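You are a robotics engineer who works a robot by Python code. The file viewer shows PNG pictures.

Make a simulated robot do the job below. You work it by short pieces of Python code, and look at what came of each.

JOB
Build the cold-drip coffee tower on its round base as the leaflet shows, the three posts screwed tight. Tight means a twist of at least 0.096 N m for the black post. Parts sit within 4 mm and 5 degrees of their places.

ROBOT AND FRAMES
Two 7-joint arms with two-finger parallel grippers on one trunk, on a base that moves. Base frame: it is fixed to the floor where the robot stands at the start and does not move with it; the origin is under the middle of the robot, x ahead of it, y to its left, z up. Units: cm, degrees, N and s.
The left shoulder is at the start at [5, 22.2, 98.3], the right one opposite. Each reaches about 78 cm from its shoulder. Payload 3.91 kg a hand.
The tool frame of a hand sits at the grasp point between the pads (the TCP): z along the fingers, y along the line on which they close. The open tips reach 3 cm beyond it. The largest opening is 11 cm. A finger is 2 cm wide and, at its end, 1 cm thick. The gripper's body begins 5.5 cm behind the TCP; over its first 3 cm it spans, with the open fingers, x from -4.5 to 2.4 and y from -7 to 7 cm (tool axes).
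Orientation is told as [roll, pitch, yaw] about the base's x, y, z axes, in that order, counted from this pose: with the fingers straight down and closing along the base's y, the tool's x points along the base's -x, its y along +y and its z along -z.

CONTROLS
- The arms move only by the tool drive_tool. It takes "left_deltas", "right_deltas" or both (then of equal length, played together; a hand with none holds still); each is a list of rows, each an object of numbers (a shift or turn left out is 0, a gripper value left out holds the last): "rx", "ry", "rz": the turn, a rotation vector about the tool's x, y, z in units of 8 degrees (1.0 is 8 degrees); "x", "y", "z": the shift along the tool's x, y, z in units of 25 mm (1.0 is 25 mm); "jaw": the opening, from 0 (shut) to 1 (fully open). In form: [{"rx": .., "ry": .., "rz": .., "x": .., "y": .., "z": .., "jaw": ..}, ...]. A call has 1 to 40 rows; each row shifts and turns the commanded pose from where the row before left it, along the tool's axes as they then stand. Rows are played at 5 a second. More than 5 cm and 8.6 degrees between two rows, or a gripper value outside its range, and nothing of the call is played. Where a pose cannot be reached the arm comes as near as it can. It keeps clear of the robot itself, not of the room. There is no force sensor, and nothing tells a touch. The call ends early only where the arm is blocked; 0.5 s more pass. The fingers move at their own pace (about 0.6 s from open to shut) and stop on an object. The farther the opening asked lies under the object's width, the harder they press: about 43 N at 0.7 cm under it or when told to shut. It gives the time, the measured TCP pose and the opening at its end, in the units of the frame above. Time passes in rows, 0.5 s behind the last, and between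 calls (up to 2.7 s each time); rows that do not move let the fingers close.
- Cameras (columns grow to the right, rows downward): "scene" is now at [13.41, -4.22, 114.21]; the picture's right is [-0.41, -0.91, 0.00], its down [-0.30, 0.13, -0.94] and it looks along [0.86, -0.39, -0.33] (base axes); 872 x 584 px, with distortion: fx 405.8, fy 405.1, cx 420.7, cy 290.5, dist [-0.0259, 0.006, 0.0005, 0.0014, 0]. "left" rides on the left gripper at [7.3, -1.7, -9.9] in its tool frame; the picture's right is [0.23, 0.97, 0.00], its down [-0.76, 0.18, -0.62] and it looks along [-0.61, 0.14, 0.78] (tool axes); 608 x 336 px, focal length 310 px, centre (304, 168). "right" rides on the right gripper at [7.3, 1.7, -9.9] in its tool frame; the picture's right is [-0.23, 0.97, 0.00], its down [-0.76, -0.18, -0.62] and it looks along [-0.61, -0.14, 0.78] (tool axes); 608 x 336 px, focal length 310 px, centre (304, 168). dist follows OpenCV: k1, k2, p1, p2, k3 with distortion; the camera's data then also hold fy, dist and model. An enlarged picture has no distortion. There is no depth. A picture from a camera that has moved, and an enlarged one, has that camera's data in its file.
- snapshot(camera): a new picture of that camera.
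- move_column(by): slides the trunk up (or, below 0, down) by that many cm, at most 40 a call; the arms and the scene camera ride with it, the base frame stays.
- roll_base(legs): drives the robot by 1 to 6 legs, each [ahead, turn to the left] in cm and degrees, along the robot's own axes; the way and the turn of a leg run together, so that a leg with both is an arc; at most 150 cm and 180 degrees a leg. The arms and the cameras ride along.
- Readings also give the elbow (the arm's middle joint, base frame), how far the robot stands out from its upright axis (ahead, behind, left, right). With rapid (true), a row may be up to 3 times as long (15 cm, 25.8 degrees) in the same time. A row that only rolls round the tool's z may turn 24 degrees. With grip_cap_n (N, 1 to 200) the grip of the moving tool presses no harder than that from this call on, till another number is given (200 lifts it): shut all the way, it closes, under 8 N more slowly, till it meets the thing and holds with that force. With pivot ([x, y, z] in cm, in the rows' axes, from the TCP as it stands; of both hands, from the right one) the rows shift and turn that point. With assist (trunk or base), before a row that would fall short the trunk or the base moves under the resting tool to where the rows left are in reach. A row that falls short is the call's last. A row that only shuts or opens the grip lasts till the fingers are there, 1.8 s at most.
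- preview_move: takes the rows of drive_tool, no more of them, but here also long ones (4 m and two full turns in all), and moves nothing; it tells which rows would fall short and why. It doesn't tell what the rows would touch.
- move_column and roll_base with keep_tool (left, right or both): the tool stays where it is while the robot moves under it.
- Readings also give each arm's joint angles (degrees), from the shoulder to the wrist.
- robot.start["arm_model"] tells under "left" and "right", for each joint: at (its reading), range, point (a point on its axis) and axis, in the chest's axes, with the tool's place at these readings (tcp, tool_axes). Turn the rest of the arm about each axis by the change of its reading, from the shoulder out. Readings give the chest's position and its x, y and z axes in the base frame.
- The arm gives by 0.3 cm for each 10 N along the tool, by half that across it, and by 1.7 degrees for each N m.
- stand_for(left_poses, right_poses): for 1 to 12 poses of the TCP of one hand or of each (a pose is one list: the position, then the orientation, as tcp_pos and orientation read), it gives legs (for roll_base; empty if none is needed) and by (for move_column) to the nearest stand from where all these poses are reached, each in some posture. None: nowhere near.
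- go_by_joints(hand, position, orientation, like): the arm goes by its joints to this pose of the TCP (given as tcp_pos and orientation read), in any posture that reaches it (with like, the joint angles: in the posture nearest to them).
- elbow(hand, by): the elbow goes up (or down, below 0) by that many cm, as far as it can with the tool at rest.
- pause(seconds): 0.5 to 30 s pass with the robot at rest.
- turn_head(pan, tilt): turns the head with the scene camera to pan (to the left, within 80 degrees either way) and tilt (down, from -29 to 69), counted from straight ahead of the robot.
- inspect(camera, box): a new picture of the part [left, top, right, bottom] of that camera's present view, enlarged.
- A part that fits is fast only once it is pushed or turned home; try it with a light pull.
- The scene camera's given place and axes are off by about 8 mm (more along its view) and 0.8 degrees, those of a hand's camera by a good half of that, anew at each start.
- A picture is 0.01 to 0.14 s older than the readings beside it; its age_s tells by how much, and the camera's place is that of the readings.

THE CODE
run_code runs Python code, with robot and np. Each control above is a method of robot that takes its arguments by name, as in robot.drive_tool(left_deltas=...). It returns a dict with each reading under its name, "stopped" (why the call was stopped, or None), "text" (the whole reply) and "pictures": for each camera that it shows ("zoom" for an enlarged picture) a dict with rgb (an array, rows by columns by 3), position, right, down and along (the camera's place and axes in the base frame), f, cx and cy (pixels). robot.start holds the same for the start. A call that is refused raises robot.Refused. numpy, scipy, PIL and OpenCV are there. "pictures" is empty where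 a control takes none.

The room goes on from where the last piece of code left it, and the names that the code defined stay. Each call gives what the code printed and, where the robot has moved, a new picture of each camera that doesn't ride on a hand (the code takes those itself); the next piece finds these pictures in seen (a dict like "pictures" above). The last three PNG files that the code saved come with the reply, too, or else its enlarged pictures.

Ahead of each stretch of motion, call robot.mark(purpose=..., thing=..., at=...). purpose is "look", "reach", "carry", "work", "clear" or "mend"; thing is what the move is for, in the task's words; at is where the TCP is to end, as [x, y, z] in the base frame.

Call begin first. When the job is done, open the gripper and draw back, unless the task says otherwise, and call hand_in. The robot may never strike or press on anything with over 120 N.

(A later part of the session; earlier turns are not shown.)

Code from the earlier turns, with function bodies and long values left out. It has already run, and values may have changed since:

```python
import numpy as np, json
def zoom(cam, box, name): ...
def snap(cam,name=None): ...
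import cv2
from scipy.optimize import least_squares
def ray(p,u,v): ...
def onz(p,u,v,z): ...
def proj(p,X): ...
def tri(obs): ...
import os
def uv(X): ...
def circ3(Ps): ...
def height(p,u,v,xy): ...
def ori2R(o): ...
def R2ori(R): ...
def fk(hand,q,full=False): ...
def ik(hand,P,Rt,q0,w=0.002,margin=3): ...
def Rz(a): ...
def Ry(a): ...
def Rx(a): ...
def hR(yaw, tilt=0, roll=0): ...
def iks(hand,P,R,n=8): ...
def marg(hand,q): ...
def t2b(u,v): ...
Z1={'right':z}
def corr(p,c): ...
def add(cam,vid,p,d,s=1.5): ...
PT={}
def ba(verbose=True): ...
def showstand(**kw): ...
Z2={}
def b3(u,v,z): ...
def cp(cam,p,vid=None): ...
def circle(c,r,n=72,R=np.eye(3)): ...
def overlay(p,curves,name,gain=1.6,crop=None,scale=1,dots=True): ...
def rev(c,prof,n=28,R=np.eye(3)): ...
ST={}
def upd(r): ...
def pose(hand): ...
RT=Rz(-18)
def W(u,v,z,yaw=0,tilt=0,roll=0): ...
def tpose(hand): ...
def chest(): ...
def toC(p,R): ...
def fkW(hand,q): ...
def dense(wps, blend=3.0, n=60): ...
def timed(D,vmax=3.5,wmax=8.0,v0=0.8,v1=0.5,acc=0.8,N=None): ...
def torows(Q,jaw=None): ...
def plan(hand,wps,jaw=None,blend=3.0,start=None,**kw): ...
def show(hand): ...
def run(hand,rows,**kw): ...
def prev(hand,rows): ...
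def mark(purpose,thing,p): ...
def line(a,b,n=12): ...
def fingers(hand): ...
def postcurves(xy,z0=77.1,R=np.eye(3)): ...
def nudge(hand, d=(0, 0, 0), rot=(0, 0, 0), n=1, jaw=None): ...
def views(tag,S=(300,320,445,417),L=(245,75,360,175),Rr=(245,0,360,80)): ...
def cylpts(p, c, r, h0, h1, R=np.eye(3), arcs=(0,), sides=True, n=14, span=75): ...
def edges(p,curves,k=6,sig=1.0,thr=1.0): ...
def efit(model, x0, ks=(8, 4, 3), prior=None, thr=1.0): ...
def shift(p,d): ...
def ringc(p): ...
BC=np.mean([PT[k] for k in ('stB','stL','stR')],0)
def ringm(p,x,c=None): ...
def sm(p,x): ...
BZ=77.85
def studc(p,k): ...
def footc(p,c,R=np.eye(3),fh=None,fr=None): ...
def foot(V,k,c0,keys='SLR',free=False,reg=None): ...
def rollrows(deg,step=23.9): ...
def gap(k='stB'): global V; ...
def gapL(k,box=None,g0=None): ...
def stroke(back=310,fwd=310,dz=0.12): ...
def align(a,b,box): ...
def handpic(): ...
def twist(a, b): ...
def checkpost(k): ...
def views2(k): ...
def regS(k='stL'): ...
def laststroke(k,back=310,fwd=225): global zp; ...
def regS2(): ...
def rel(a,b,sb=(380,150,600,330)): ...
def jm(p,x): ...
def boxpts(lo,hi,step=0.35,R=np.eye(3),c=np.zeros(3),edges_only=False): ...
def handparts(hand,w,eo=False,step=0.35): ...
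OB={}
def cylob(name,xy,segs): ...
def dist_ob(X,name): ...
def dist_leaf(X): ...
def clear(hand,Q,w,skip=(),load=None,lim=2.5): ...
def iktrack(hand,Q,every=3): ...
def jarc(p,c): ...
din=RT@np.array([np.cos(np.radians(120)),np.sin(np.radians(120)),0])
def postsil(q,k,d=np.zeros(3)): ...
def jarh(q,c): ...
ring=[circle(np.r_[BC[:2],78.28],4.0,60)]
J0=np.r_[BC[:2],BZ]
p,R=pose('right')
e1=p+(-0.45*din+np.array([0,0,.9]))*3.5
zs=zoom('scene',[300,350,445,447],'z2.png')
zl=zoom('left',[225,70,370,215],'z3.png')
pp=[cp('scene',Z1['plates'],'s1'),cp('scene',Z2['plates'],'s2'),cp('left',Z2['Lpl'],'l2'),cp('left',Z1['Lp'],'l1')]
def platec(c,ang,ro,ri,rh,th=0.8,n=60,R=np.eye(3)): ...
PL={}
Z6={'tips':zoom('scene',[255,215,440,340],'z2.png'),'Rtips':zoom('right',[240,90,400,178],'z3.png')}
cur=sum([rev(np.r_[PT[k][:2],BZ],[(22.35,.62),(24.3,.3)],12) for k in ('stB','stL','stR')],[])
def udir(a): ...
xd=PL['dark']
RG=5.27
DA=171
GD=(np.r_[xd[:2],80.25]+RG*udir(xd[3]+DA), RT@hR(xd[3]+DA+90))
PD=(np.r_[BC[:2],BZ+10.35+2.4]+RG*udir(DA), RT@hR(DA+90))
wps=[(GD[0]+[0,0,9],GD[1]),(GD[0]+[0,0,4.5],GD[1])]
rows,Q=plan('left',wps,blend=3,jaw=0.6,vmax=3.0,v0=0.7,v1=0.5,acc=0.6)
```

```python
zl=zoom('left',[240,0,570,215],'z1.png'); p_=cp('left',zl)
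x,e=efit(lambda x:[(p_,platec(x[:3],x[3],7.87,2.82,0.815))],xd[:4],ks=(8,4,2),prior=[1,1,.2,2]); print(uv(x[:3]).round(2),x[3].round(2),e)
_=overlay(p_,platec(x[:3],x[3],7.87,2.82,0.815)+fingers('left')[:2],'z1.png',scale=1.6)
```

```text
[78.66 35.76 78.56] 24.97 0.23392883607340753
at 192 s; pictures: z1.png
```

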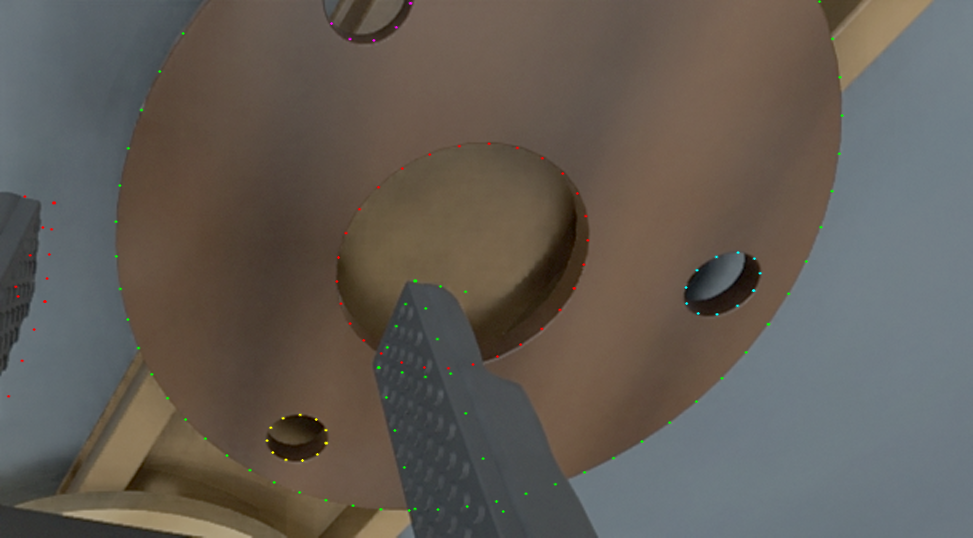

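```python
rows,Q=plan('left',[GD],vmax=1.5,v0=0.6,v1=0.4,acc=0.5)
r=run('left',rows+[{'jaw':0.0}],grip_cap_n=32)
zl=zoom('left',[230,0,608,235],'z1.png'); p_=cp('left',zl)
def inplate(p_,x0,dims,prior=[1,1,.3,3,2,2],ks=(10,5,2)):
    def m(x):
        Rr=RT@Rx(x[4])@Ry(x[5])@RT.T
        return [(p_,platec(x[:3],x[3],*dims,R=Rr))]
    x,e=efit(m,x0,ks=ks,prior=prior); return x,e,m(x)[0][1]
DD=(7.87,2.82,0.815)
x,e,cur=inplate(p_,np.r_[xd[:4],0,0],DD); print(uv(x[:3]).round(2),x[3:].round(2),e)
_=overlay(p_,cur,'z1.png',scale=1.6)
p,R=pose('left'); print('plate in hand',R.T@(x[:3]-p), x[3]+DA+90-360-tpose('left')[1][2])
```

```text
left [73.63 34.38 80.09] [  0.   -0.2 -74.1] w 5.05 q [91.7, 46.4, -125.0, 86.6, -86.2, 56.2, 115.4] elb [ 49.  36. 115.] t 193.8 None
[78.33 35.67 78.41] [24.74 -0.01  0.11] 0.268989565382765
plate in hand [-0.03463344  4.87789773  1.68473207] -0.1619622791708082
at 194 s; pictures: scene, z1.png
```

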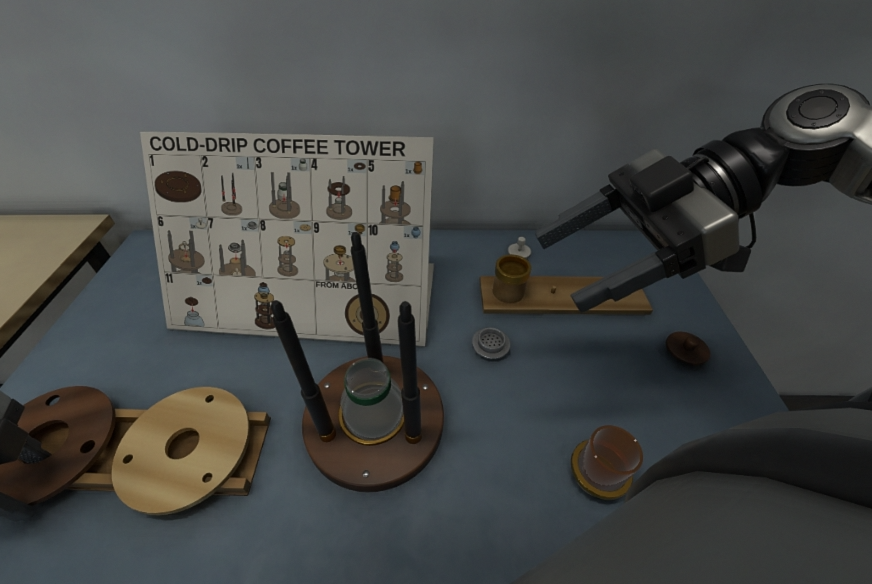

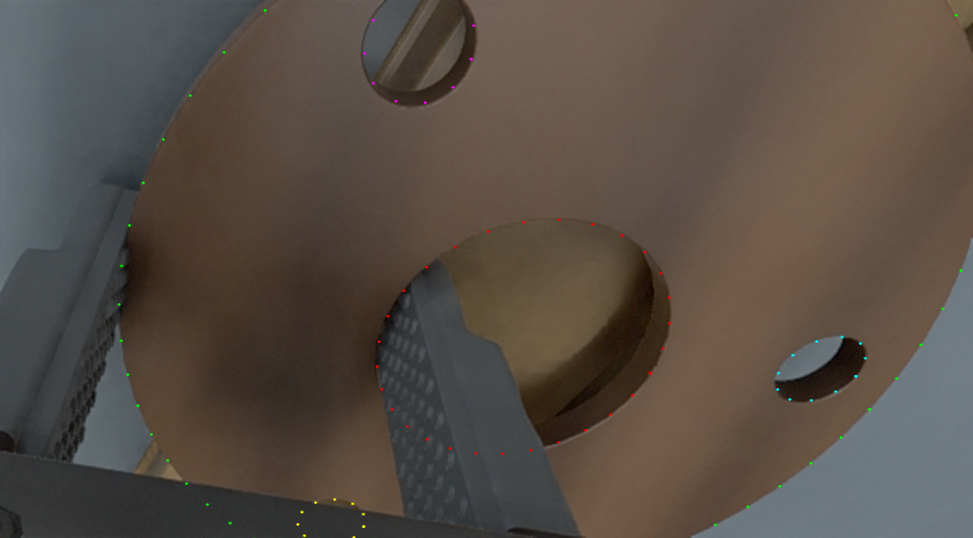

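```python
p,R=pose('left')
platepts=np.vstack([circle([0,5.3,z],r_,60) for z in (1.6,2.35) for r_ in (7.87,5,2.82)])
HD=(np.r_[BC[:2],105.8]+5.3*udir(DA), RT@hR(DA+90))
wps=[(p+[0,0,9],R),(HD[0]+RT@np.array([-1.5,20,3.0]),RT@hR(272)),(HD[0]+[0,0,2.5],HD[1]),HD]
rows,Q=plan('left',wps,blend=[5,8,2],vmax=3.0,v0=0.4,v1=0.35,acc=0.45)
clear('left',Q,5.05,skip=('dark',),load=platepts,lim=3.5)
mark('carry','the dark plate',PD[0])
r=run('left',rows)
Z7={'S':zoom('scene',[225,190,480,400],'z1.png'),'R':zoom('right',[225,95,405,195],'z2.png'),'L':zoom('left',[230,0,608,235],'z3.png')}
```

```text
clear: [(1.09, 'finger', 'table', 0), (1.47, 'load', 'stR', 25), (1.48, 'load', 'stB', 25), (1.49, 'load', 'stL', 25), (1.71, 'load', 'table', 0), (2.42, 'load', 'light', 1), (3.27, 'finger', 'stL', 20)]
left [ 78.36  -4.43 105.8 ] [ -0.1   0.4 -98.9] w 5.05 q [120.4, 1.7, -100.1, 98.9, -60.9, 78.1, 143.2] elb [ 64.  20. 130.] t 199.2 None
at 199 s; pictures: scene, z1.png, z2.png, z3.png
```

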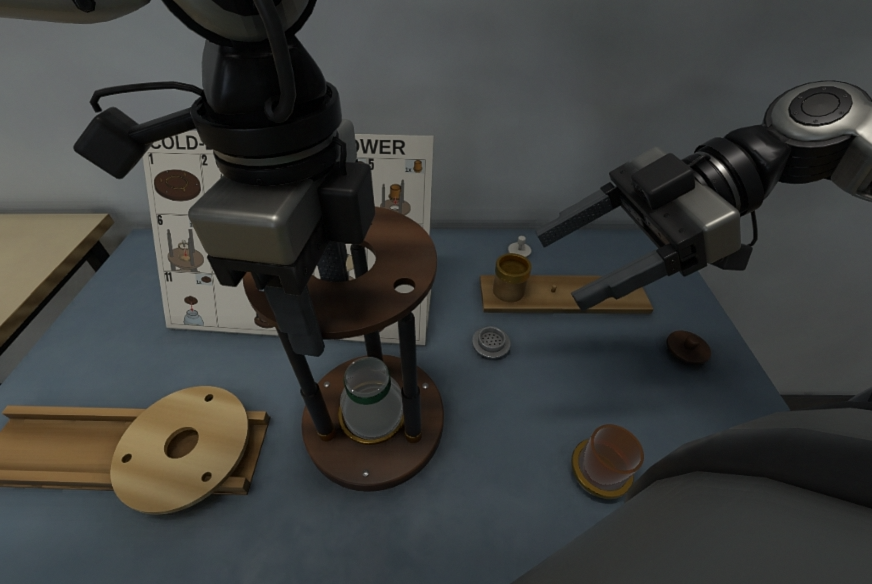

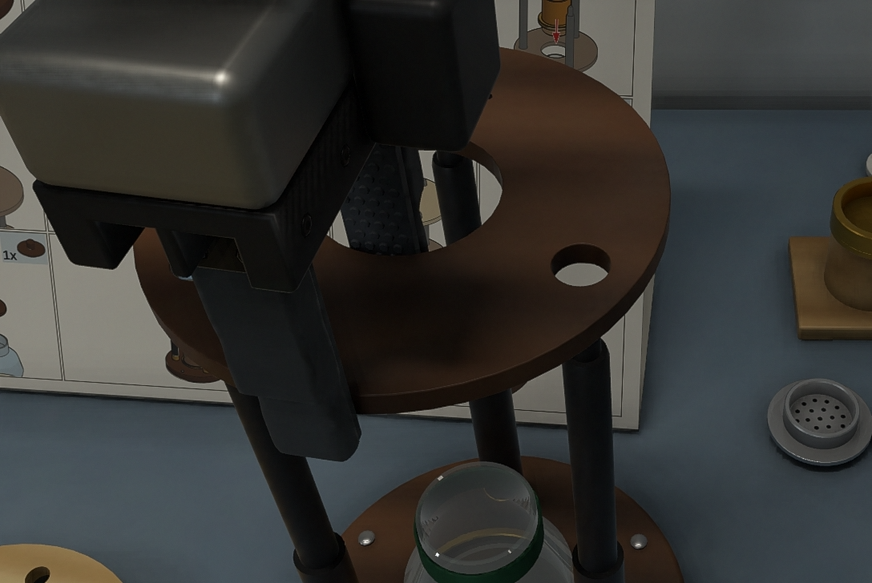

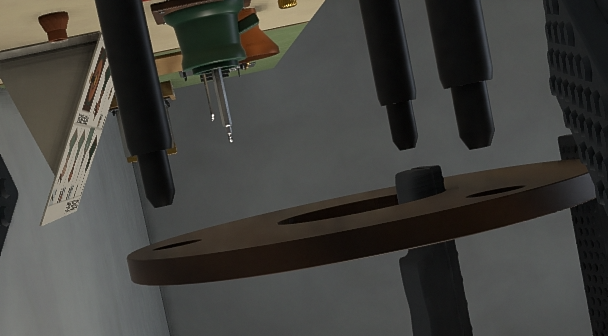

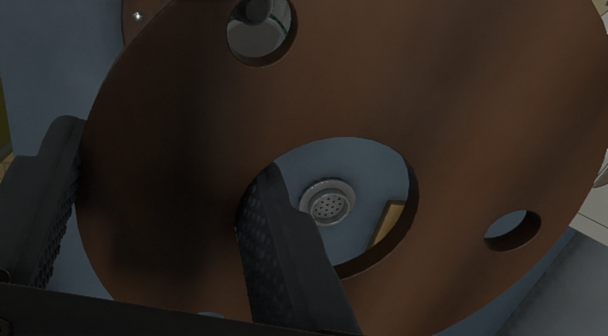

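```python
def vis(p,curves,polys):
    # drop points that fall in occluding image polygons
    from matplotlib.path import Path
    return curves
def keep(p,c,mask):
    q=proj(p,c).astype(int); H,Wd=mask.shape
    ok=(q[:,0]>=0)&(q[:,0]<Wd)&(q[:,1]>=0)&(q[:,1]<H); ok[ok]=mask[q[ok,1],q[ok,0]]==0; return ok
def handmask(p,hand,grow=5):
    pp_,R=pose(hand); m=np.zeros(p['rgb'].shape[:2],np.uint8); P=handparts(hand,ST[hand+'_width'],True)
    f=P.pop('finger'); P['f1']=f[f[:,1]>0]; P['f2']=f[f[:,1]<0]
    for v in P.values():
        X=v@R.T+pp_
        if ((X-p['position'])@p['along']).min()<1: continue
        cv2.fillConvexPoly(m,cv2.convexHull(np.clip(proj(p,X),-5000,5000).astype(np.int32)),1)
    return cv2.dilate(m,np.ones((grow,grow),np.uint8))
def mfit(model,x0,masks,ks=(8,4,3),prior=None,thr=0.7):
    x=np.array(x0,float)
    for k in ks:
        M=model(x); E=[edges(p,c,k,thr=thr) for p,c in M]
        E=[(e[0],e[1],e[2]*(keep(p,np.vstack(c),m) if m is not None else 1)) for (p,c),e,m in zip(M,E,masks)]
        def f(y):
            r=[((proj(p,np.vstack(c))-e[0])*e[1]).sum(1)*e[2] for (p,c),e in zip(model(y),E)]
            if prior is not None: r.append((y-x0)/np.array(prior))
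            return np.concatenate(r)
        s=least_squares(f,x,loss='cauchy',f_scale=1.0,x_scale='jac'); x=s.x
    return x,float(np.median(np.abs(s.fun[np.abs(s.fun)>0])))
def tipsil(p):
    out=[]
    for k in ('stB','stL','stR'):
        c=np.r_[PT[k][:2],BZ]
        out+=cylpts(p,c,0.7,18.5,22.0,arcs=(),n=12)+cylpts(p,c,0.5,22.8,23.6,arcs=(),n=8)+cylpts(p,c,0.3,0,0,arcs=((24.35,0.25,'near'),),sides=False,n=6,span=60)
    return out
def lowsil(p,ks=('stL','stR')):
    out=[]
    for k in ks:
        c=np.r_[PT[k][:2],BZ]; out+=cylpts(p,c,0.7,11.5,19,arcs=((10.35,1.0,'near'),),n=20)
    return out
def rplate(x): return RT@Rx(x[4])@Ry(x[5])@RT.T
TH=0.75
def plateS(p,x,dims):
    Rr=rplate(x); c=x[:3]+Rr[:,2]*TH
    return platec(c,x[3],*dims,R=Rr,n=90)+cylpts(p,x[:3],dims[0],0,0,Rr,arcs=(0,),sides=False,n=30,span=60)
def plateR(p,x,dims):
    Rr=rplate(x); cur=platec(x[:3],x[3],*dims,R=Rr,n=90); del cur[3]
    return cur+cylpts(p,x[:3],dims[0],0.1,TH-.1,Rr,arcs=(TH,),n=30,span=80)
def fitplate(Z,dims,z0,ang0=0):
    pS=cp('scene',Z['S']); pR=cp('right',Z['R']); mS=handmask(pS,'left')
    d,e=mfit(lambda x:[(shift(pS,x),lowsil(pS))],[0,0],[mS],ks=(5,3),prior=[3,3]); pS=shift(pS,d); print('S',d.round(1),round(e,2),end=' ')
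    d,e=mfit(lambda x:[(shift(pR,x),tipsil(pR))],[0,0],[None],ks=(9,5,3),prior=[10,10]); pR=shift(pR,d); print('R',d.round(1),round(e,2))
    x,e=mfit(lambda x:[(pS,plateS(pS,x,dims)),(pR,plateR(pR,x,dims))],np.r_[BC[:2],z0,ang0,0,0],[mS,None],ks=(12,8,4,2),prior=[1,1,.5,3,2,2])
    print('plate minus centre',(uv(x[:3])-uv(BC))[:2].round(2),'underside z',x[2].round(2),'yaw,roll,pitch',x[3:].round(2),round(e,2))
    Rr=rplate(x)
    for i,k in enumerate(('stB','stL','stR')):
        h=x[:3]+Rr@(6.2*udir(x[3]+120*i)); print(k,(uv(h)-uv(PT[k]))[:2].round(2),end=' ')
    overlay(pS,plateS(pS,x,dims)+lowsil(pS),'z1.png',scale=1.3); overlay(pR,plateR(pR,x,dims)+tipsil(pR),'z2.png',scale=1.8)
    if os.path.exists('z3.png'): os.remove('z3.png')
    return x
x=fitplate(Z7,DD,103.5)
```

```text
S [-1.1 -2.8] 0.46 R [-6.   0.1] 1.22
plate minus centre [-0.28 -0.01] underside z 103.55 yaw,roll,pitch [-0.07  0.77  0.01] 0.27
stB [-0.27  0.01] stL [-0.28 -0.01] stR [-0.29 -0.03]
at 199 s; pictures: z1.png, z2.png
```

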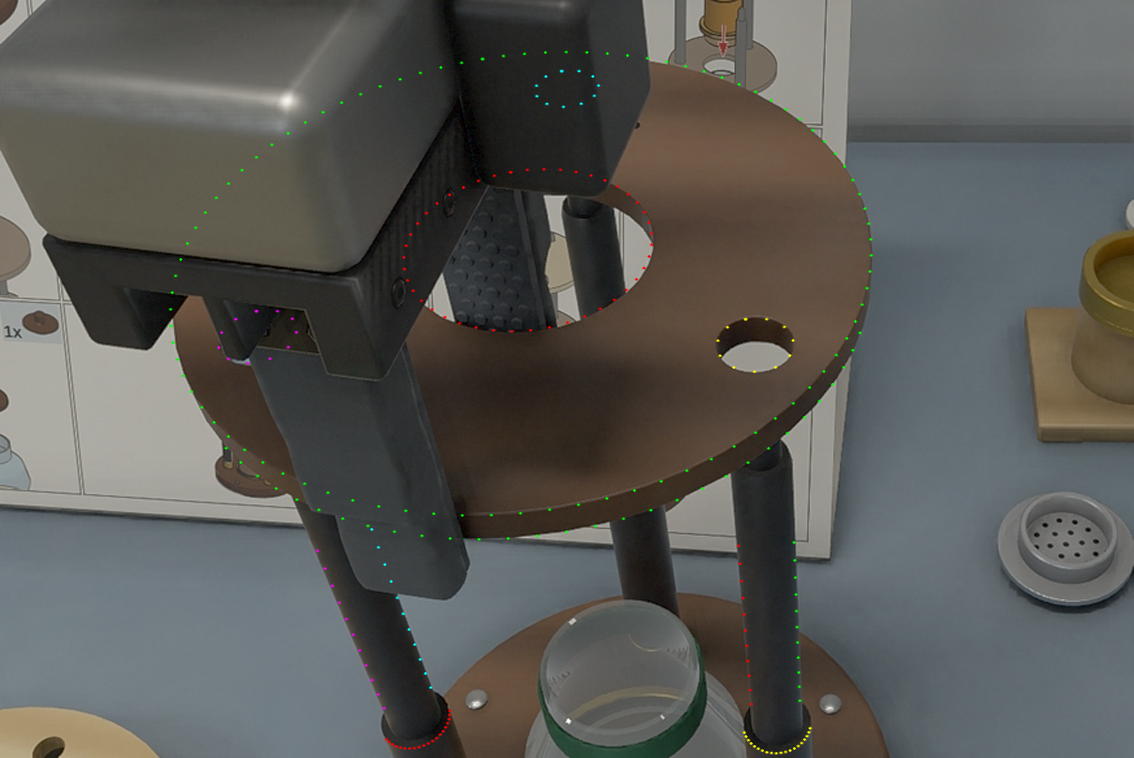

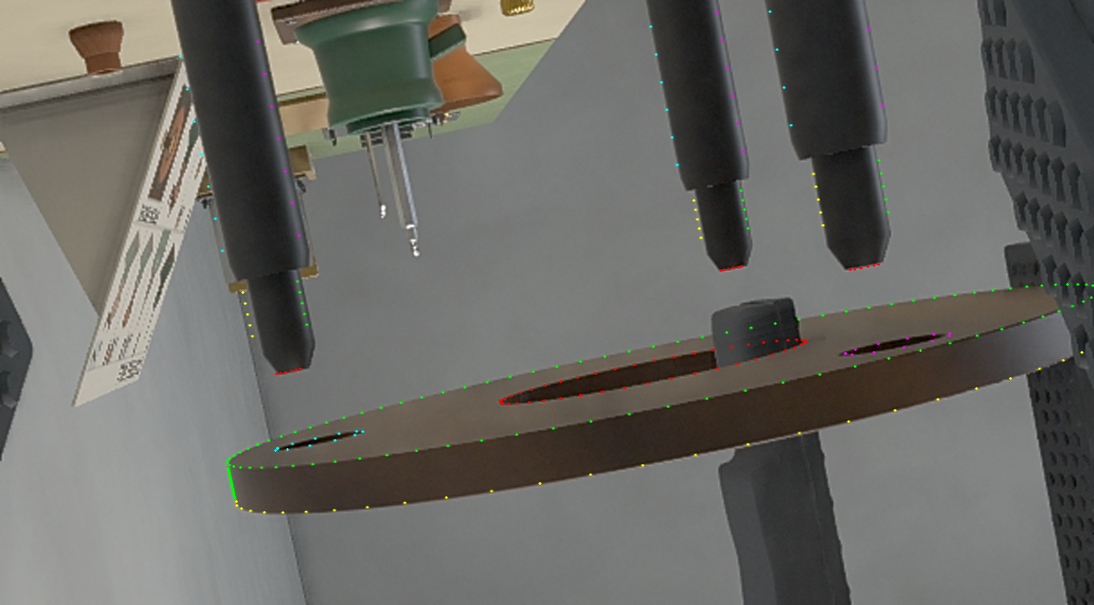

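```python
def tipsil(p):
    out=[]
    for k in ('stB','stL','stR'):
        c=np.r_[PT[k][:2],BZ]
        out+=cylpts(p,c,0.7,18.5,22.0,arcs=(),n=14)+cylpts(p,c,0.47,22.8,23.6,arcs=(),n=8)+cylpts(p,c,0.3,0,0,arcs=((24.35,0.25,'near'),),sides=False,n=6,span=60)
    return out
def fitplate(Z,dims,z0,ang0=0,regR=None,sil=None):
    sil=sil or tipsil
    pS=cp('scene',Z['S']); pR=cp('right',Z['R']); mS=handmask(pS,'left')
    d,e=mfit(lambda x:[(shift(pS,x),lowsil(pS))],[0,0],[mS],ks=(5,3),prior=[3,3]); pS=shift(pS,d); print('S',d.round(1),round(e,2),end=' ')
    d,e=mfit(lambda x:[(corr(pR,x),sil(pR))],np.zeros(6) if regR is None else regR,[None],ks=(9,7,5,3),prior=[.2,.2,.4,.2,.2,.2]); pR=corr(pR,d); print('R',d.round(2),round(e,2))
    x,e=mfit(lambda x:[(pS,plateS(pS,x,dims)),(pR,plateR(pR,x,dims))],np.r_[BC[:2],z0,ang0,0,0],[mS,None],ks=(12,8,4,2),prior=[1,1,.5,3,2,2])
    print('plate minus centre',(uv(x[:3])-uv(BC))[:2].round(2),'underside z',x[2].round(2),'yaw,roll,pitch',x[3:].round(2),round(e,2))
    Rr=rplate(x)
    for i,k in enumerate(('stB','stL','stR')):
        h=x[:3]+Rr@(6.2*udir(x[3]+120*i)); print(k,(uv(h)-uv(PT[k]))[:2].round(2),end=' ')
    overlay(pS,plateS(pS,x,dims)+lowsil(pS),'z1.png',scale=1.2); overlay(pR,plateR(pR,x,dims)+sil(pR),'z2.png',scale=1.8)
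    if os.path.exists('z3.png'): os.remove('z3.png')
    return x
x=fitplate(Z7,DD,103.5); os.remove('z1.png')
```

```text
S [-1.1 -2.8] 0.46 R [ 0.01  0.06 -0.53  0.05  0.21  0.15] 0.67
plate minus centre [-0.26 -0.04] underside z 103.56 yaw,roll,pitch [-0.54  0.59  0.03] 0.29
stB [-0.26 -0.07] stL [-0.21 -0.01] stR [-0.32 -0.03]
at 199 s; pictures: z2.png
```

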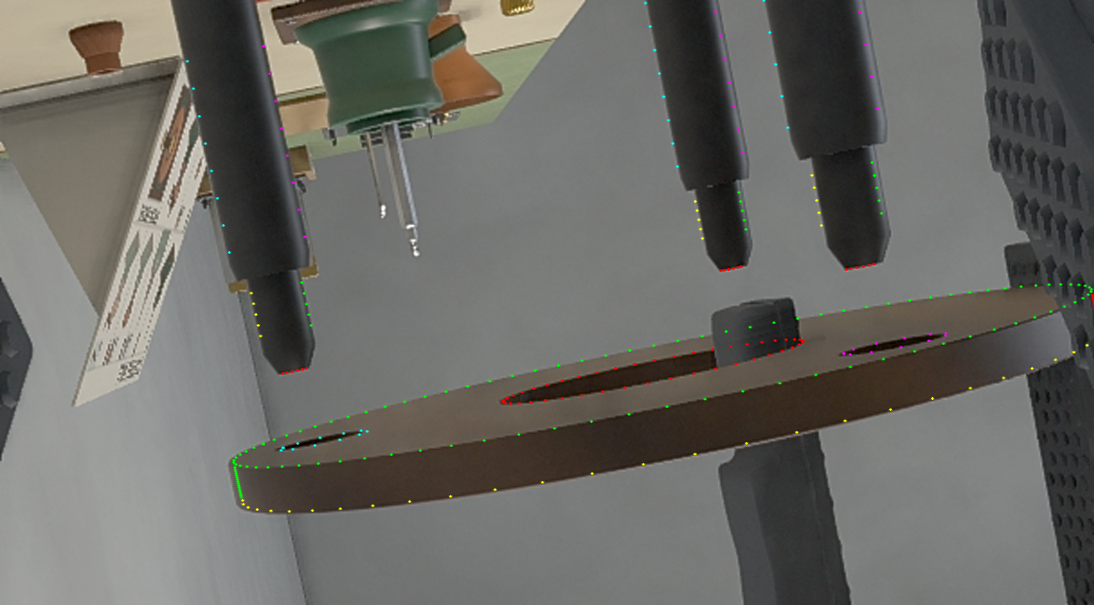

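```python
pS=cp('scene',Z6['tips']); pR=cp('right',Z6['Rtips'])
def tipS(p,c): return cylpts(p,c,0.7,-4.5,-2.3,arcs=(),n=14)+cylpts(p,c,0.47,-1.5,-0.7,arcs=((0,0.27,'all'),),n=8)
def tipR(p,c): return cylpts(p,c,0.7,-4.5,-2.3,arcs=(),n=14)+cylpts(p,c,0.47,-1.5,-0.7,arcs=((0,0.25,'near'),),n=8,span=60)
KS=('stB','stL','stR'); X0=np.concatenate([np.r_[PT[k][:2],102.2] for k in KS])
def m(x):
    q=corr(pR,x[9:15])
    return [(pS,sum([tipS(pS,x[3*i:3*i+3]) for i in range(3)],[])),(q,sum([tipR(pR,x[3*i:3*i+3]) for i in range(3)],[]))]
xt,e=mfit(m,np.r_[X0,0,0,0,0,0.3,0],[None,None],ks=(7,5,3,2),prior=[.3,.3,.1]*3+[.15,.15,.15,.2,.2,.15])
for i,k in enumerate(KS): print(k,(uv(xt[3*i:3*i+3])-uv(PT[k]))[:2].round(3),xt[3*i+2].round(2))
print(xt[9:].round(2),e)
M=m(xt); overlay(*M[0],'z1.png',scale=1.3); _=overlay(*M[1],'z2.png',scale=1.8)
```

```text
stB [-1.3   -0.237] 103.13
stL [-1.218 -0.665] 103.48
stR [-0.981 -0.043] 103.21
[-0.01  0.04  0.07 -1.19  2.51  1.45] 0.3112085491772606
at 199 s; pictures: z1.png, z2.png
```

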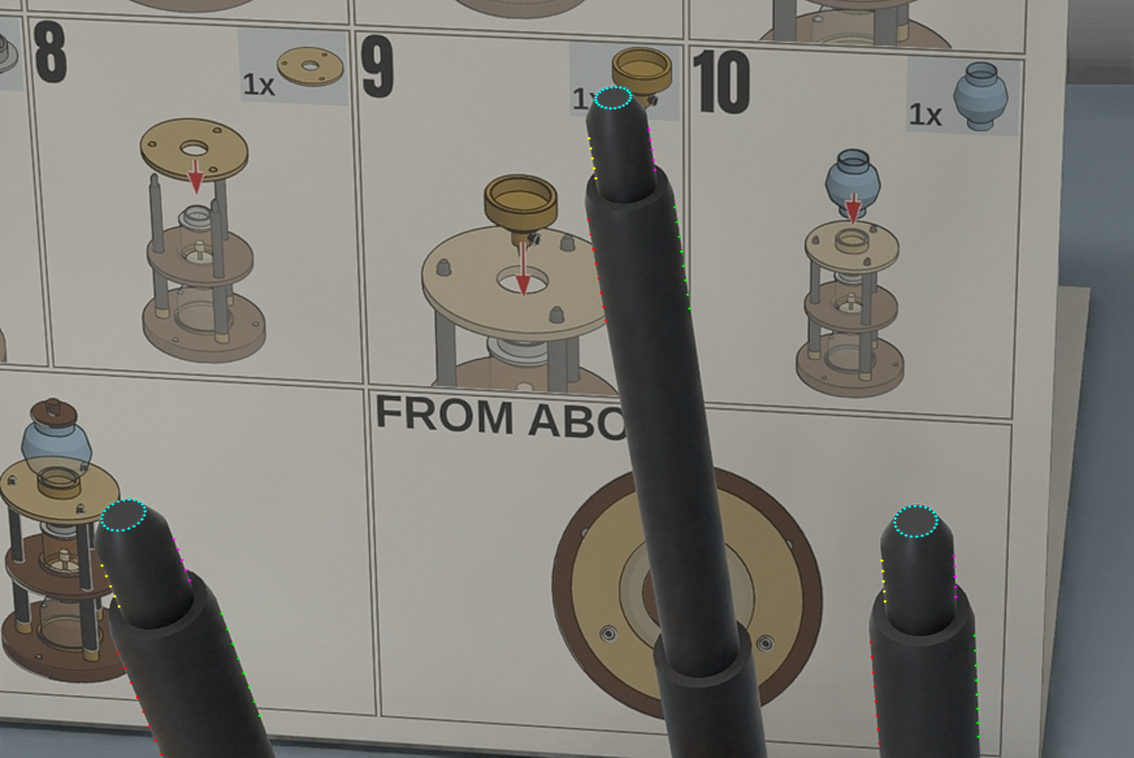

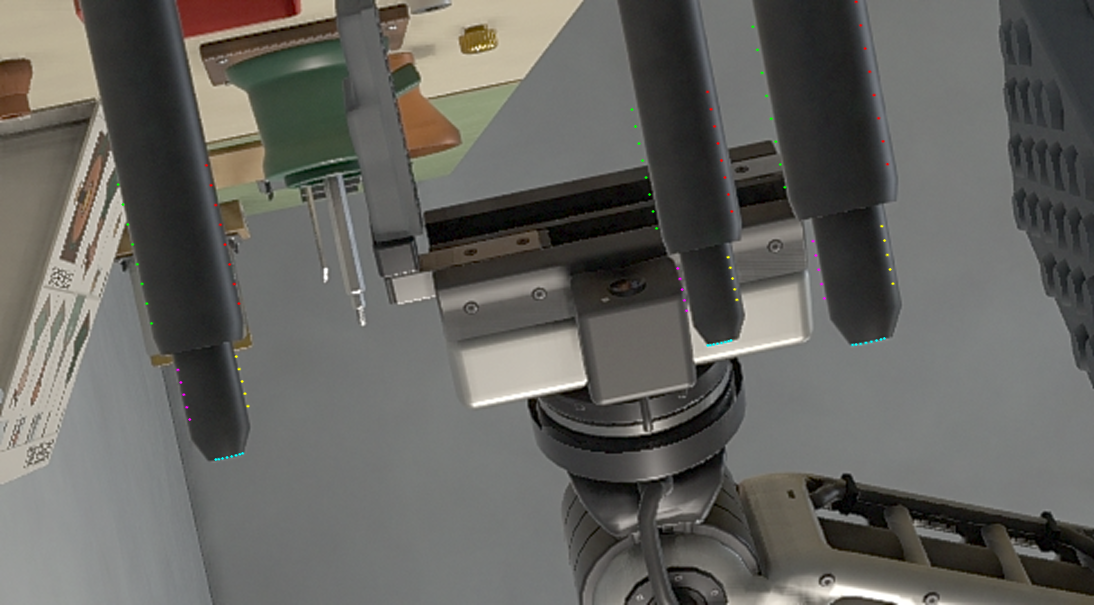

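```python
for k,q in zip(KS,[(471.5,74.6),(94.8,396),(704.6,400.8)]): print(k,(uv(onz(pS,*q,102.2))-uv(PT[k]))[:2].round(2))
r=run('left',nudge('left',(0.25,0.02,-0.7),rot=(-0.5,0,0.1),n=2)+nudge('left',(0,0,-1.9),n=4))
def pviews(): return {'S':zoom('scene',[235,200,470,410],'z1.png'),'R':zoom('right',[225,85,405,185],'z2.png')}
Z7=pviews()
def lowR(p):
    out=[]
    for k in KS:
        c=np.r_[PT[k][:2],BZ]; out+=cylpts(p,c,0.7,18.5,22.0,arcs=(),n=14)
    return out
def fitplate(Z,dims,z0,ang0=0,sil=lowR):
    pS=cp('scene',Z['S']); pR=cp('right',Z['R']); mS=handmask(pS,'left')
    d,e=mfit(lambda x:[(shift(pS,x),lowsil(pS))],[0,0],[mS],ks=(5,3),prior=[3,3]); pS=shift(pS,d); print('S',d.round(1),round(e,2),end=' ')
    d,e=mfit(lambda x:[(shift(pR,x),sil(pR))],[-5,0],[None],ks=(7,5,3),prior=[10,2]); pR=shift(pR,d); print('R',d.round(1),round(e,2))
    x,e=mfit(lambda x:[(pS,plateS(pS,x,dims)),(pR,plateR(pR,x,dims))],np.r_[BC[:2],z0,ang0,0,0],[mS,None],ks=(12,8,4,2),prior=[1,1,.5,3,2,2])
    print('plate minus centre',(uv(x[:3])-uv(BC))[:2].round(2),'underside z',x[2].round(2),'yaw,roll,pitch',x[3:].round(2),round(e,2))
    overlay(pS,plateS(pS,x,dims)+lowsil(pS),'z1.png',scale=1.2); overlay(pR,plateR(pR,x,dims)+sil(pR),'z2.png',scale=1.8)
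    return x
x=fitplate(Z7,DD,100.95)
```

```text
stB [-0.06  0.06]
stL [-0.02  0.02]
stR [-0.04  0.04]
left [ 78.74  -4.52 103.17] [ -0.1   0.1 -98.9] w 5.05 q [117.9, 0.9, -102.5, 99.5, -63.4, 75.0, 143.9] elb [ 64.  20. 129.] t 200.9 None
S [-1.4 -2.6] 0.46 R [-6.  -0.2] 1.39
plate minus centre [ 0.04 -0.15] underside z 100.98 yaw,roll,pitch [-0.15  0.36  0.05] 0.23
at 201 s; pictures: scene, z1.png, z2.png
```

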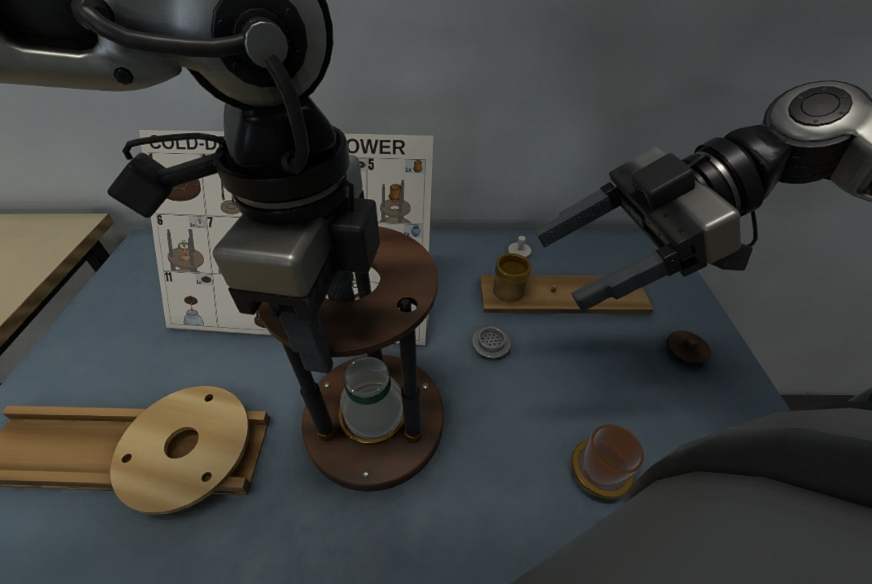

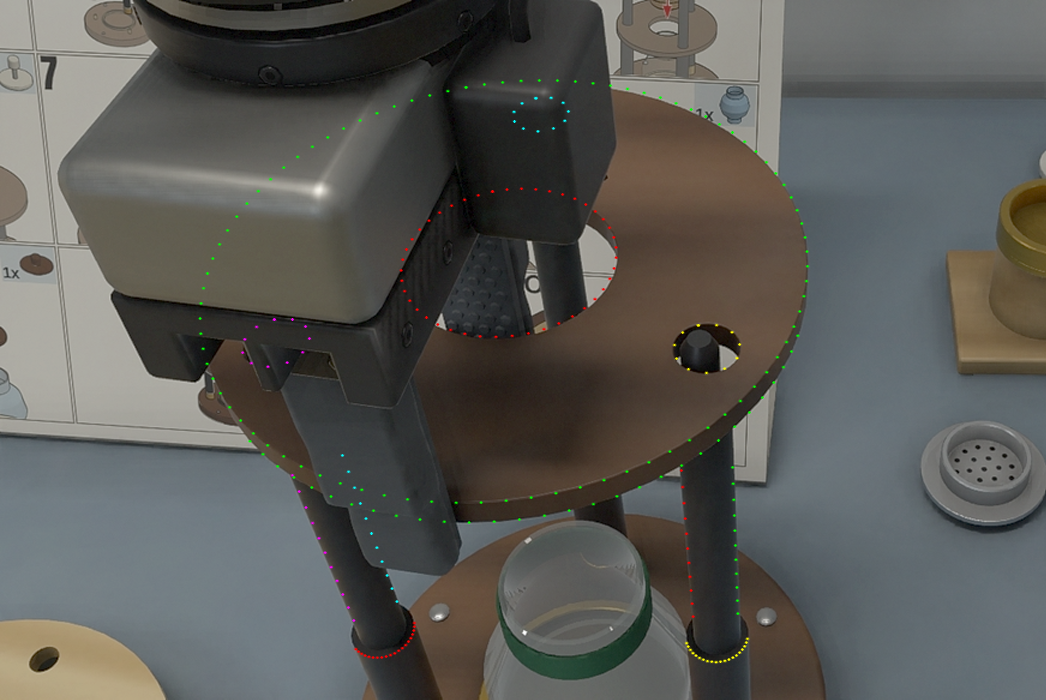

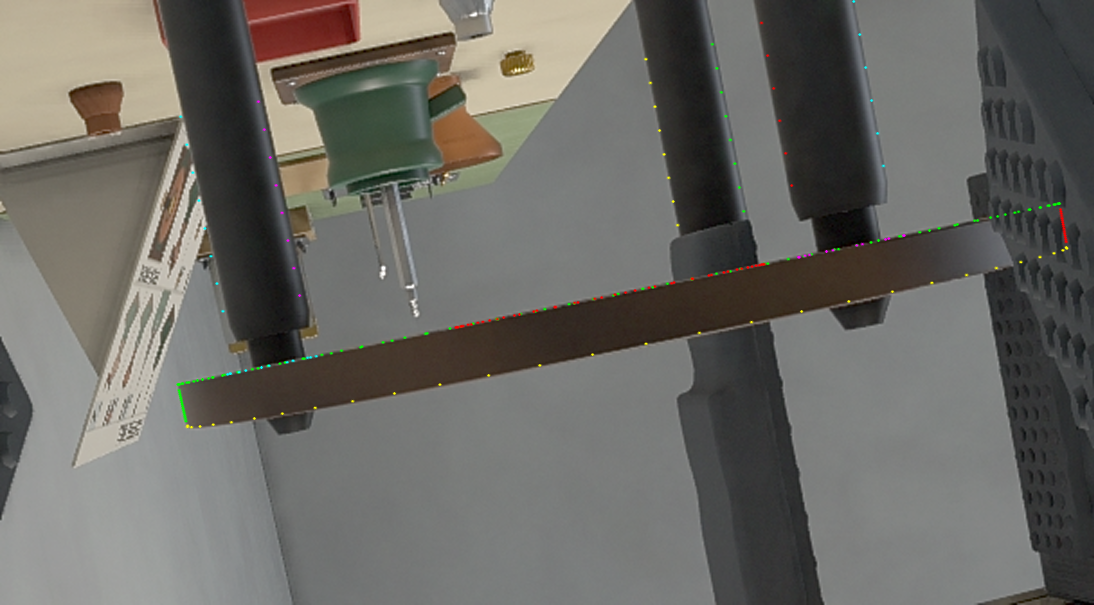

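```python
r=run('left',nudge('left',(-0.06,0.16,-0.2),rot=(-0.2,0,0.1))+nudge('left',(0,0,-1.0),n=4))
Z7=pviews(); x=fitplate(Z7,DD,99.8)
```

```text
left [ 78.68  -4.54 101.94] [ -0.2  -0.6 -98.9] w 5.05 q [116.8, 1.2, -103.6, 100.5, -64.6, 73.4, 144.3] elb [ 64.  20. 128.] t 202.1 None
S [-1.3 -2.8] 0.43 R [-5.4 -0.5] 1.18
plate minus centre [ 0.02 -0.07] underside z 99.54 yaw,roll,pitch [-0.88 -2.01 -0.26] 0.48
at 202 s; pictures: scene, z1.png, z2.png
```

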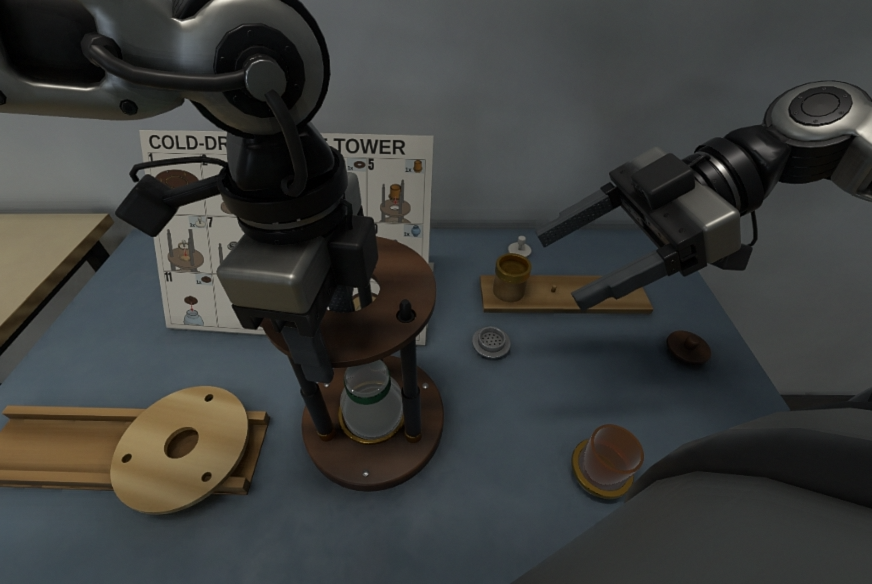

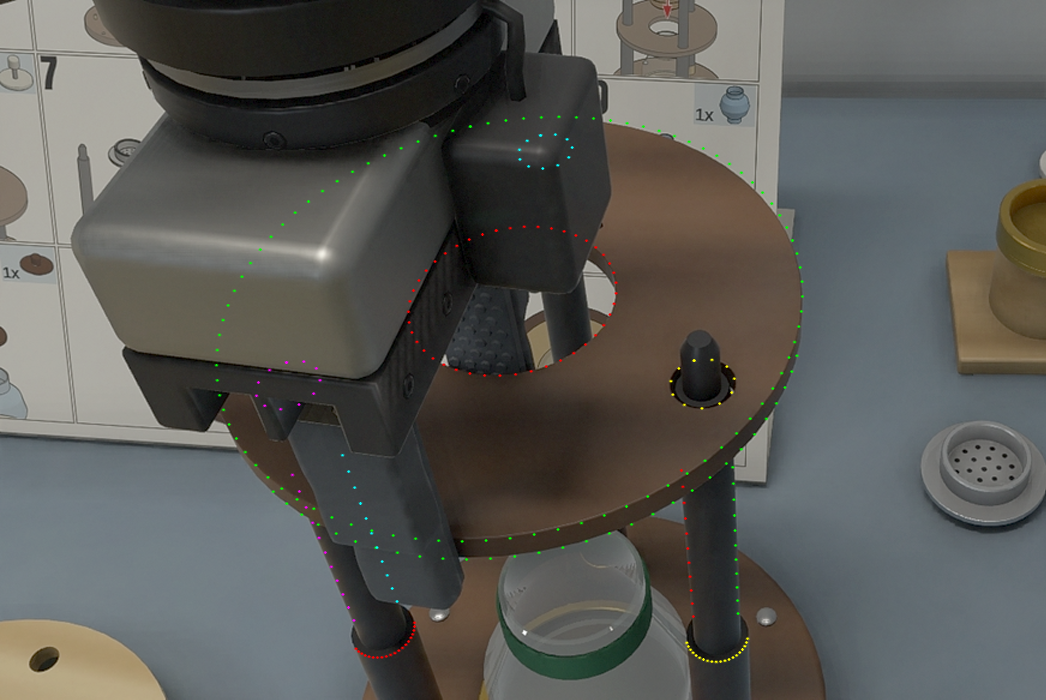

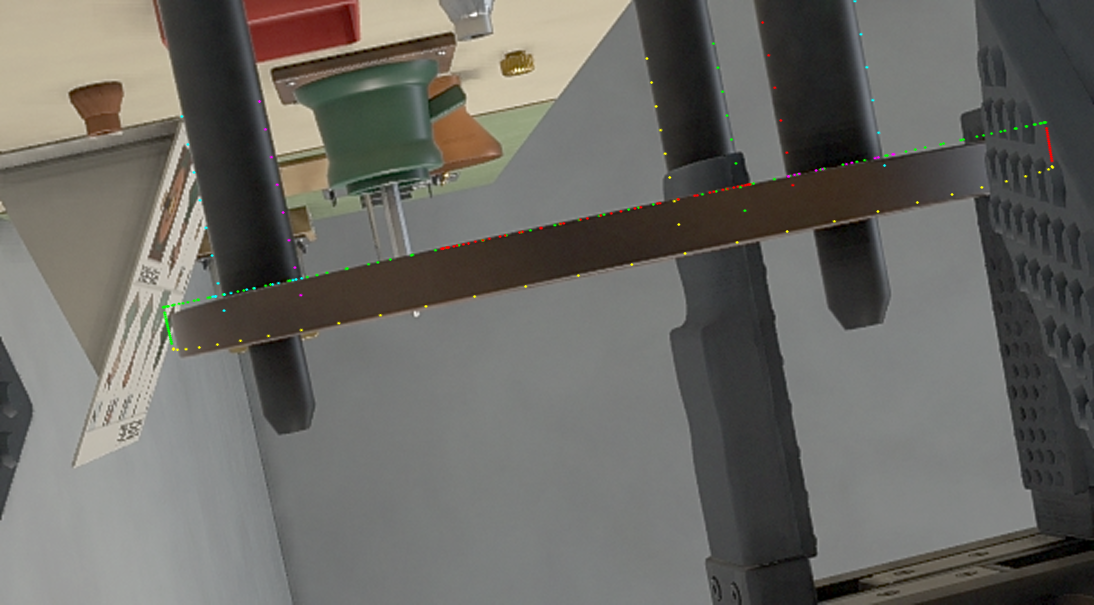

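```python
def handplate(ref):
    z=zoom('left',[230,0,608,235],'z3.png'); A=ref['rgb'].astype(float).mean(2); B=z['rgb'].astype(float).mean(2)
    print('hole B shift in hand',align(ref,z,(470,195,555,265)),'rim',align(ref,z,(60,60,130,160))); return z
z=handplate(Z7L if 'Z7L' in globals() else zl)
r=run('left',nudge('left',(0,0,-0.5),rot=(0.1,0.4,0))+nudge('left',(0,0,-7.0),n=7)+nudge('left',(0,0,-0.5)))
z=handplate(zl)
zs=zoom('scene',[235,230,470,440],'z1.png'); zr=zoom('right',[200,0,420,175],'z2.png')
```

```text
hole B shift in hand (array([  1.2, -11.5], dtype=float32), 0.442) rim (array([ 9.43, 18.15], dtype=float32), 0.864)
left [78.68 -4.3  94.06] [ -0.2  -0.7 -98.9] w 5.05 q [109.6, -1.7, -111.7, 101.3, -73.0, 64.9, 147.4] elb [ 66.  19. 125.] t 204.3 None
hole B shift in hand (array([  4.32, -17.42], dtype=float32), 0.402) rim (array([ 6.87, 22.23], dtype=float32), 0.87)
at 204 s; pictures: scene, z3.png, z1.png, z2.png
```

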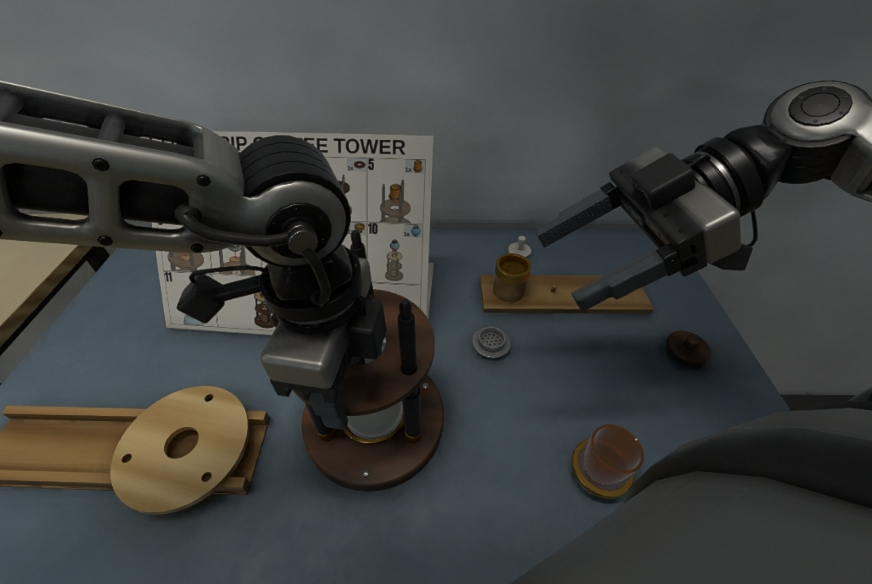

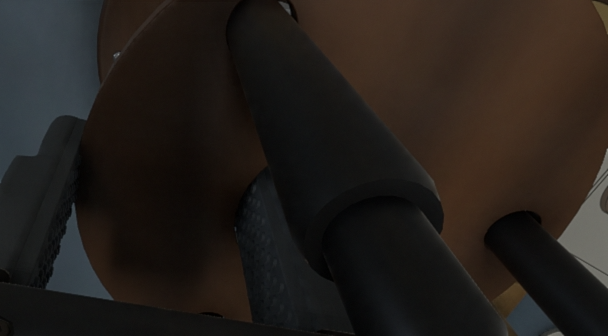

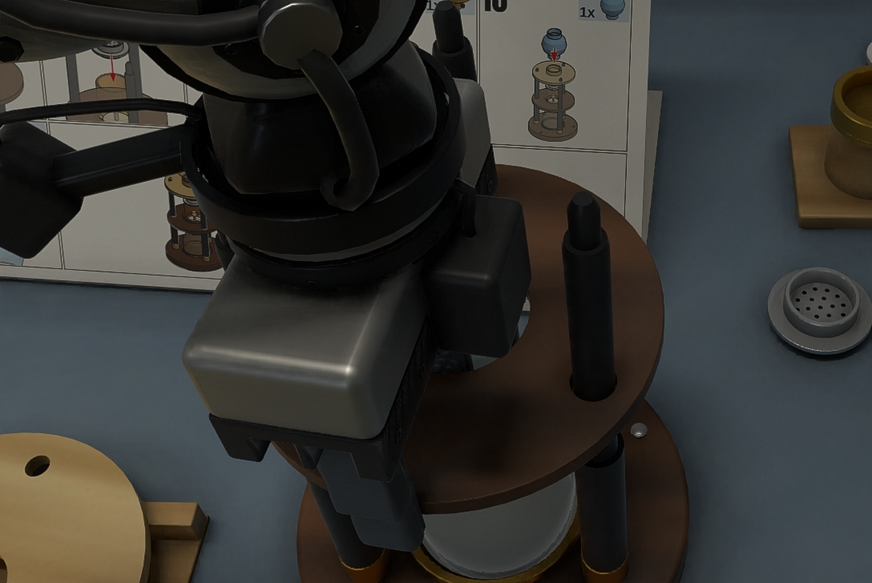

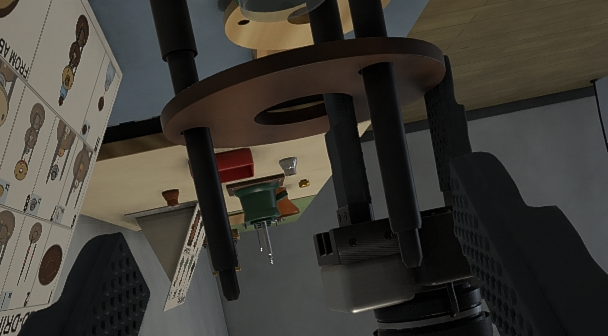

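```python
r=run('left',nudge('left',(0,0,-2.7),n=3)+nudge('left',(0,0,-1.05),n=3))
zs=zoom('scene',[270,290,480,470],'z1.png'); zr=zoom('right',[200,0,400,110],'z2.png'); z=zoom('left',[230,0,608,235],'z3.png')
pS=cp('scene',zs); mS=handmask(pS,'left')
x,e=mfit(lambda x:[(pS,plateS(pS,np.r_[BC[:2],x[0],0,x[1],x[2]],DD))],[88.2,0,0],[mS],ks=(8,4,2)); print(x,e)
_=overlay(pS,plateS(pS,np.r_[BC[:2],88.2,0,0,0],DD),'z1.png')
```

```text
left [78.62 -4.44 90.71] [  0.   -0.6 -98.9] w 5.05 q [106.3, -3.4, -115.3, 100.5, -76.9, 61.6, 149.0] elb [ 67.  19. 123.] t 205.7 None
[88.43155968 -0.14197334  0.16800681] 0.2409470128477515
at 206 s; pictures: scene, z2.png, z3.png, z1.png
```

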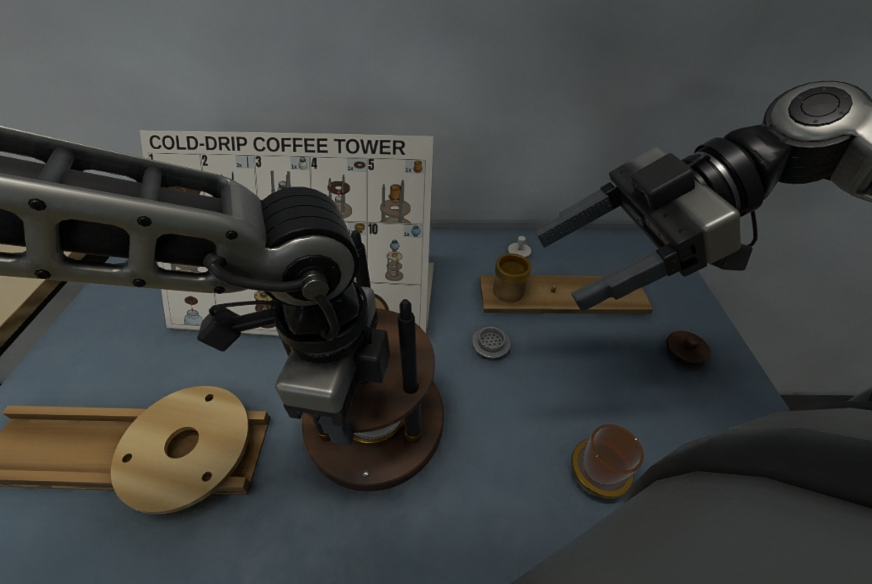

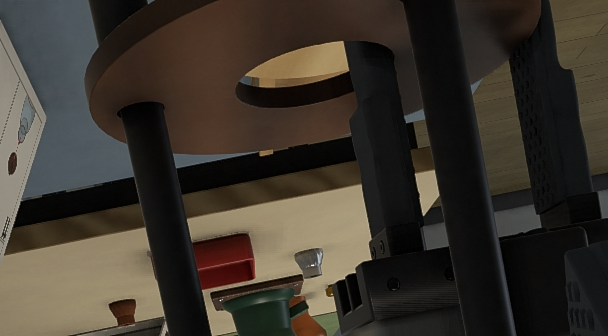

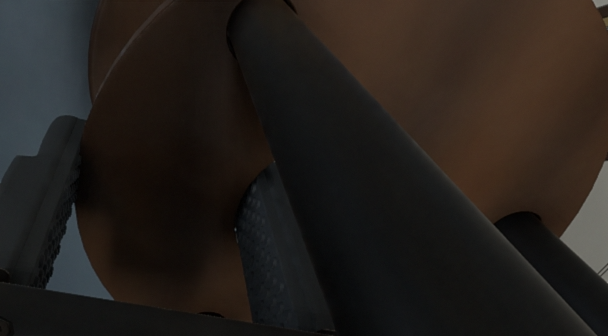

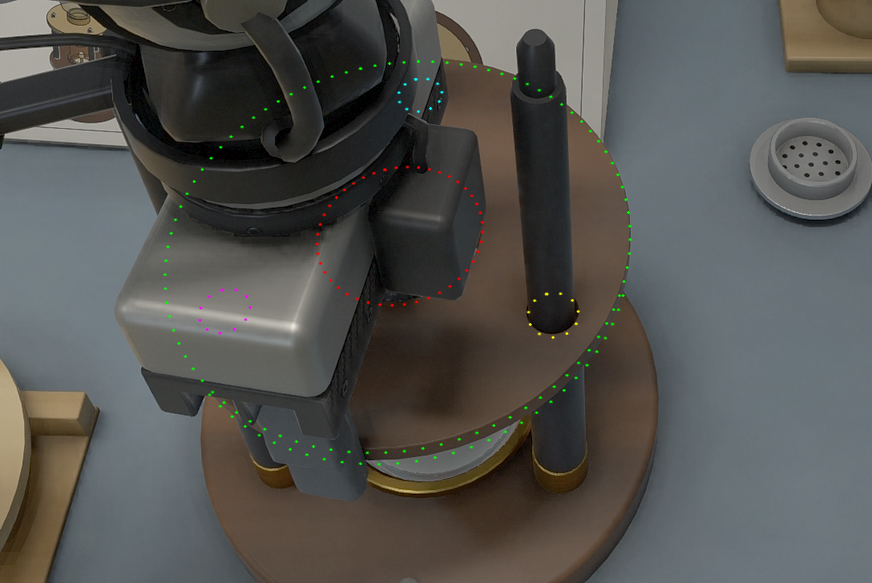

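```python
p,R=pose('left')
cylob('dark',BC,[]); OB.pop('dark')
Rv=RT@hR(DA+90)
wps=[(np.r_[p[:2],108.5],Rv),W(77,12,108,268,20),W(78,21,103,277,42)]
rows,Q=plan('left',wps,start=(p-[0,0,0.1],R),blend=[3,5],jaw={9:0.75},vmax=3.0,v0=0.5,v1=0.6,acc=0.55)
clear('left',Q,[6.0]*9+[8.2]*(len(Q)-9))
mark('clear','the dark plate',Q[-1][0])
r=run('left',nudge('left',(0,0,0.3))+[{'jaw':0.55}]+rows)
zs2=zoom('scene',[270,290,480,470],'z1.png'); pS=cp('scene',zs2)
d,e=mfit(lambda x:[(shift(pS,x),footc(pS,np.r_[PT['stR'][:2],BZ])+footc(pS,np.r_[PT['stL'][:2],BZ]))],[0,0],[None],ks=(4,2)); pS=shift(pS,d); print(d)
x,e=mfit(lambda x:[(pS,plateS(pS,np.r_[BC[:2]+x[3:5],x[0],0,x[1],x[2]],DD))],[88.35,0,0,0,0],[None],ks=(8,4,2),prior=[1,1,1,.05,.05]); print(x,e)
overlay(pS,plateS(pS,np.r_[BC[:2]+x[3:5],x[0],0,x[1],x[2]],DD),'z1.png')
pl9=snap('left'); zl=zoom('left',[200,10,400,210],'z2.png')
```

```text
clear: [(0.69, 'wrist', 'stL', 0), (0.99, 'bulge', 'stR', 3), (1.05, 'finger', 'jar', 0), (1.24, 'bracket', 'stL', 0), (1.63, 'body', 'stL', 0), (1.68, 'cam', 'stL', 1), (2.35, 'wrist', 'stR', 0)]
left [ 77.88  20.96 103.12] [ -0.1 -41.7 -82.8] w 8.27 q [97.7, 50.4, -97.1, 90.4, -44.6, 77.5, 102.7] elb [ 47.  37. 117.] t 210.6 None
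[-0.45823711 -0.81006181]
[88.39677075 -0.06953715  0.25838339 -0.01683095 -0.02177671] 0.24468338657189237
at 211 s; pictures: scene, z1.png, z2.png
```

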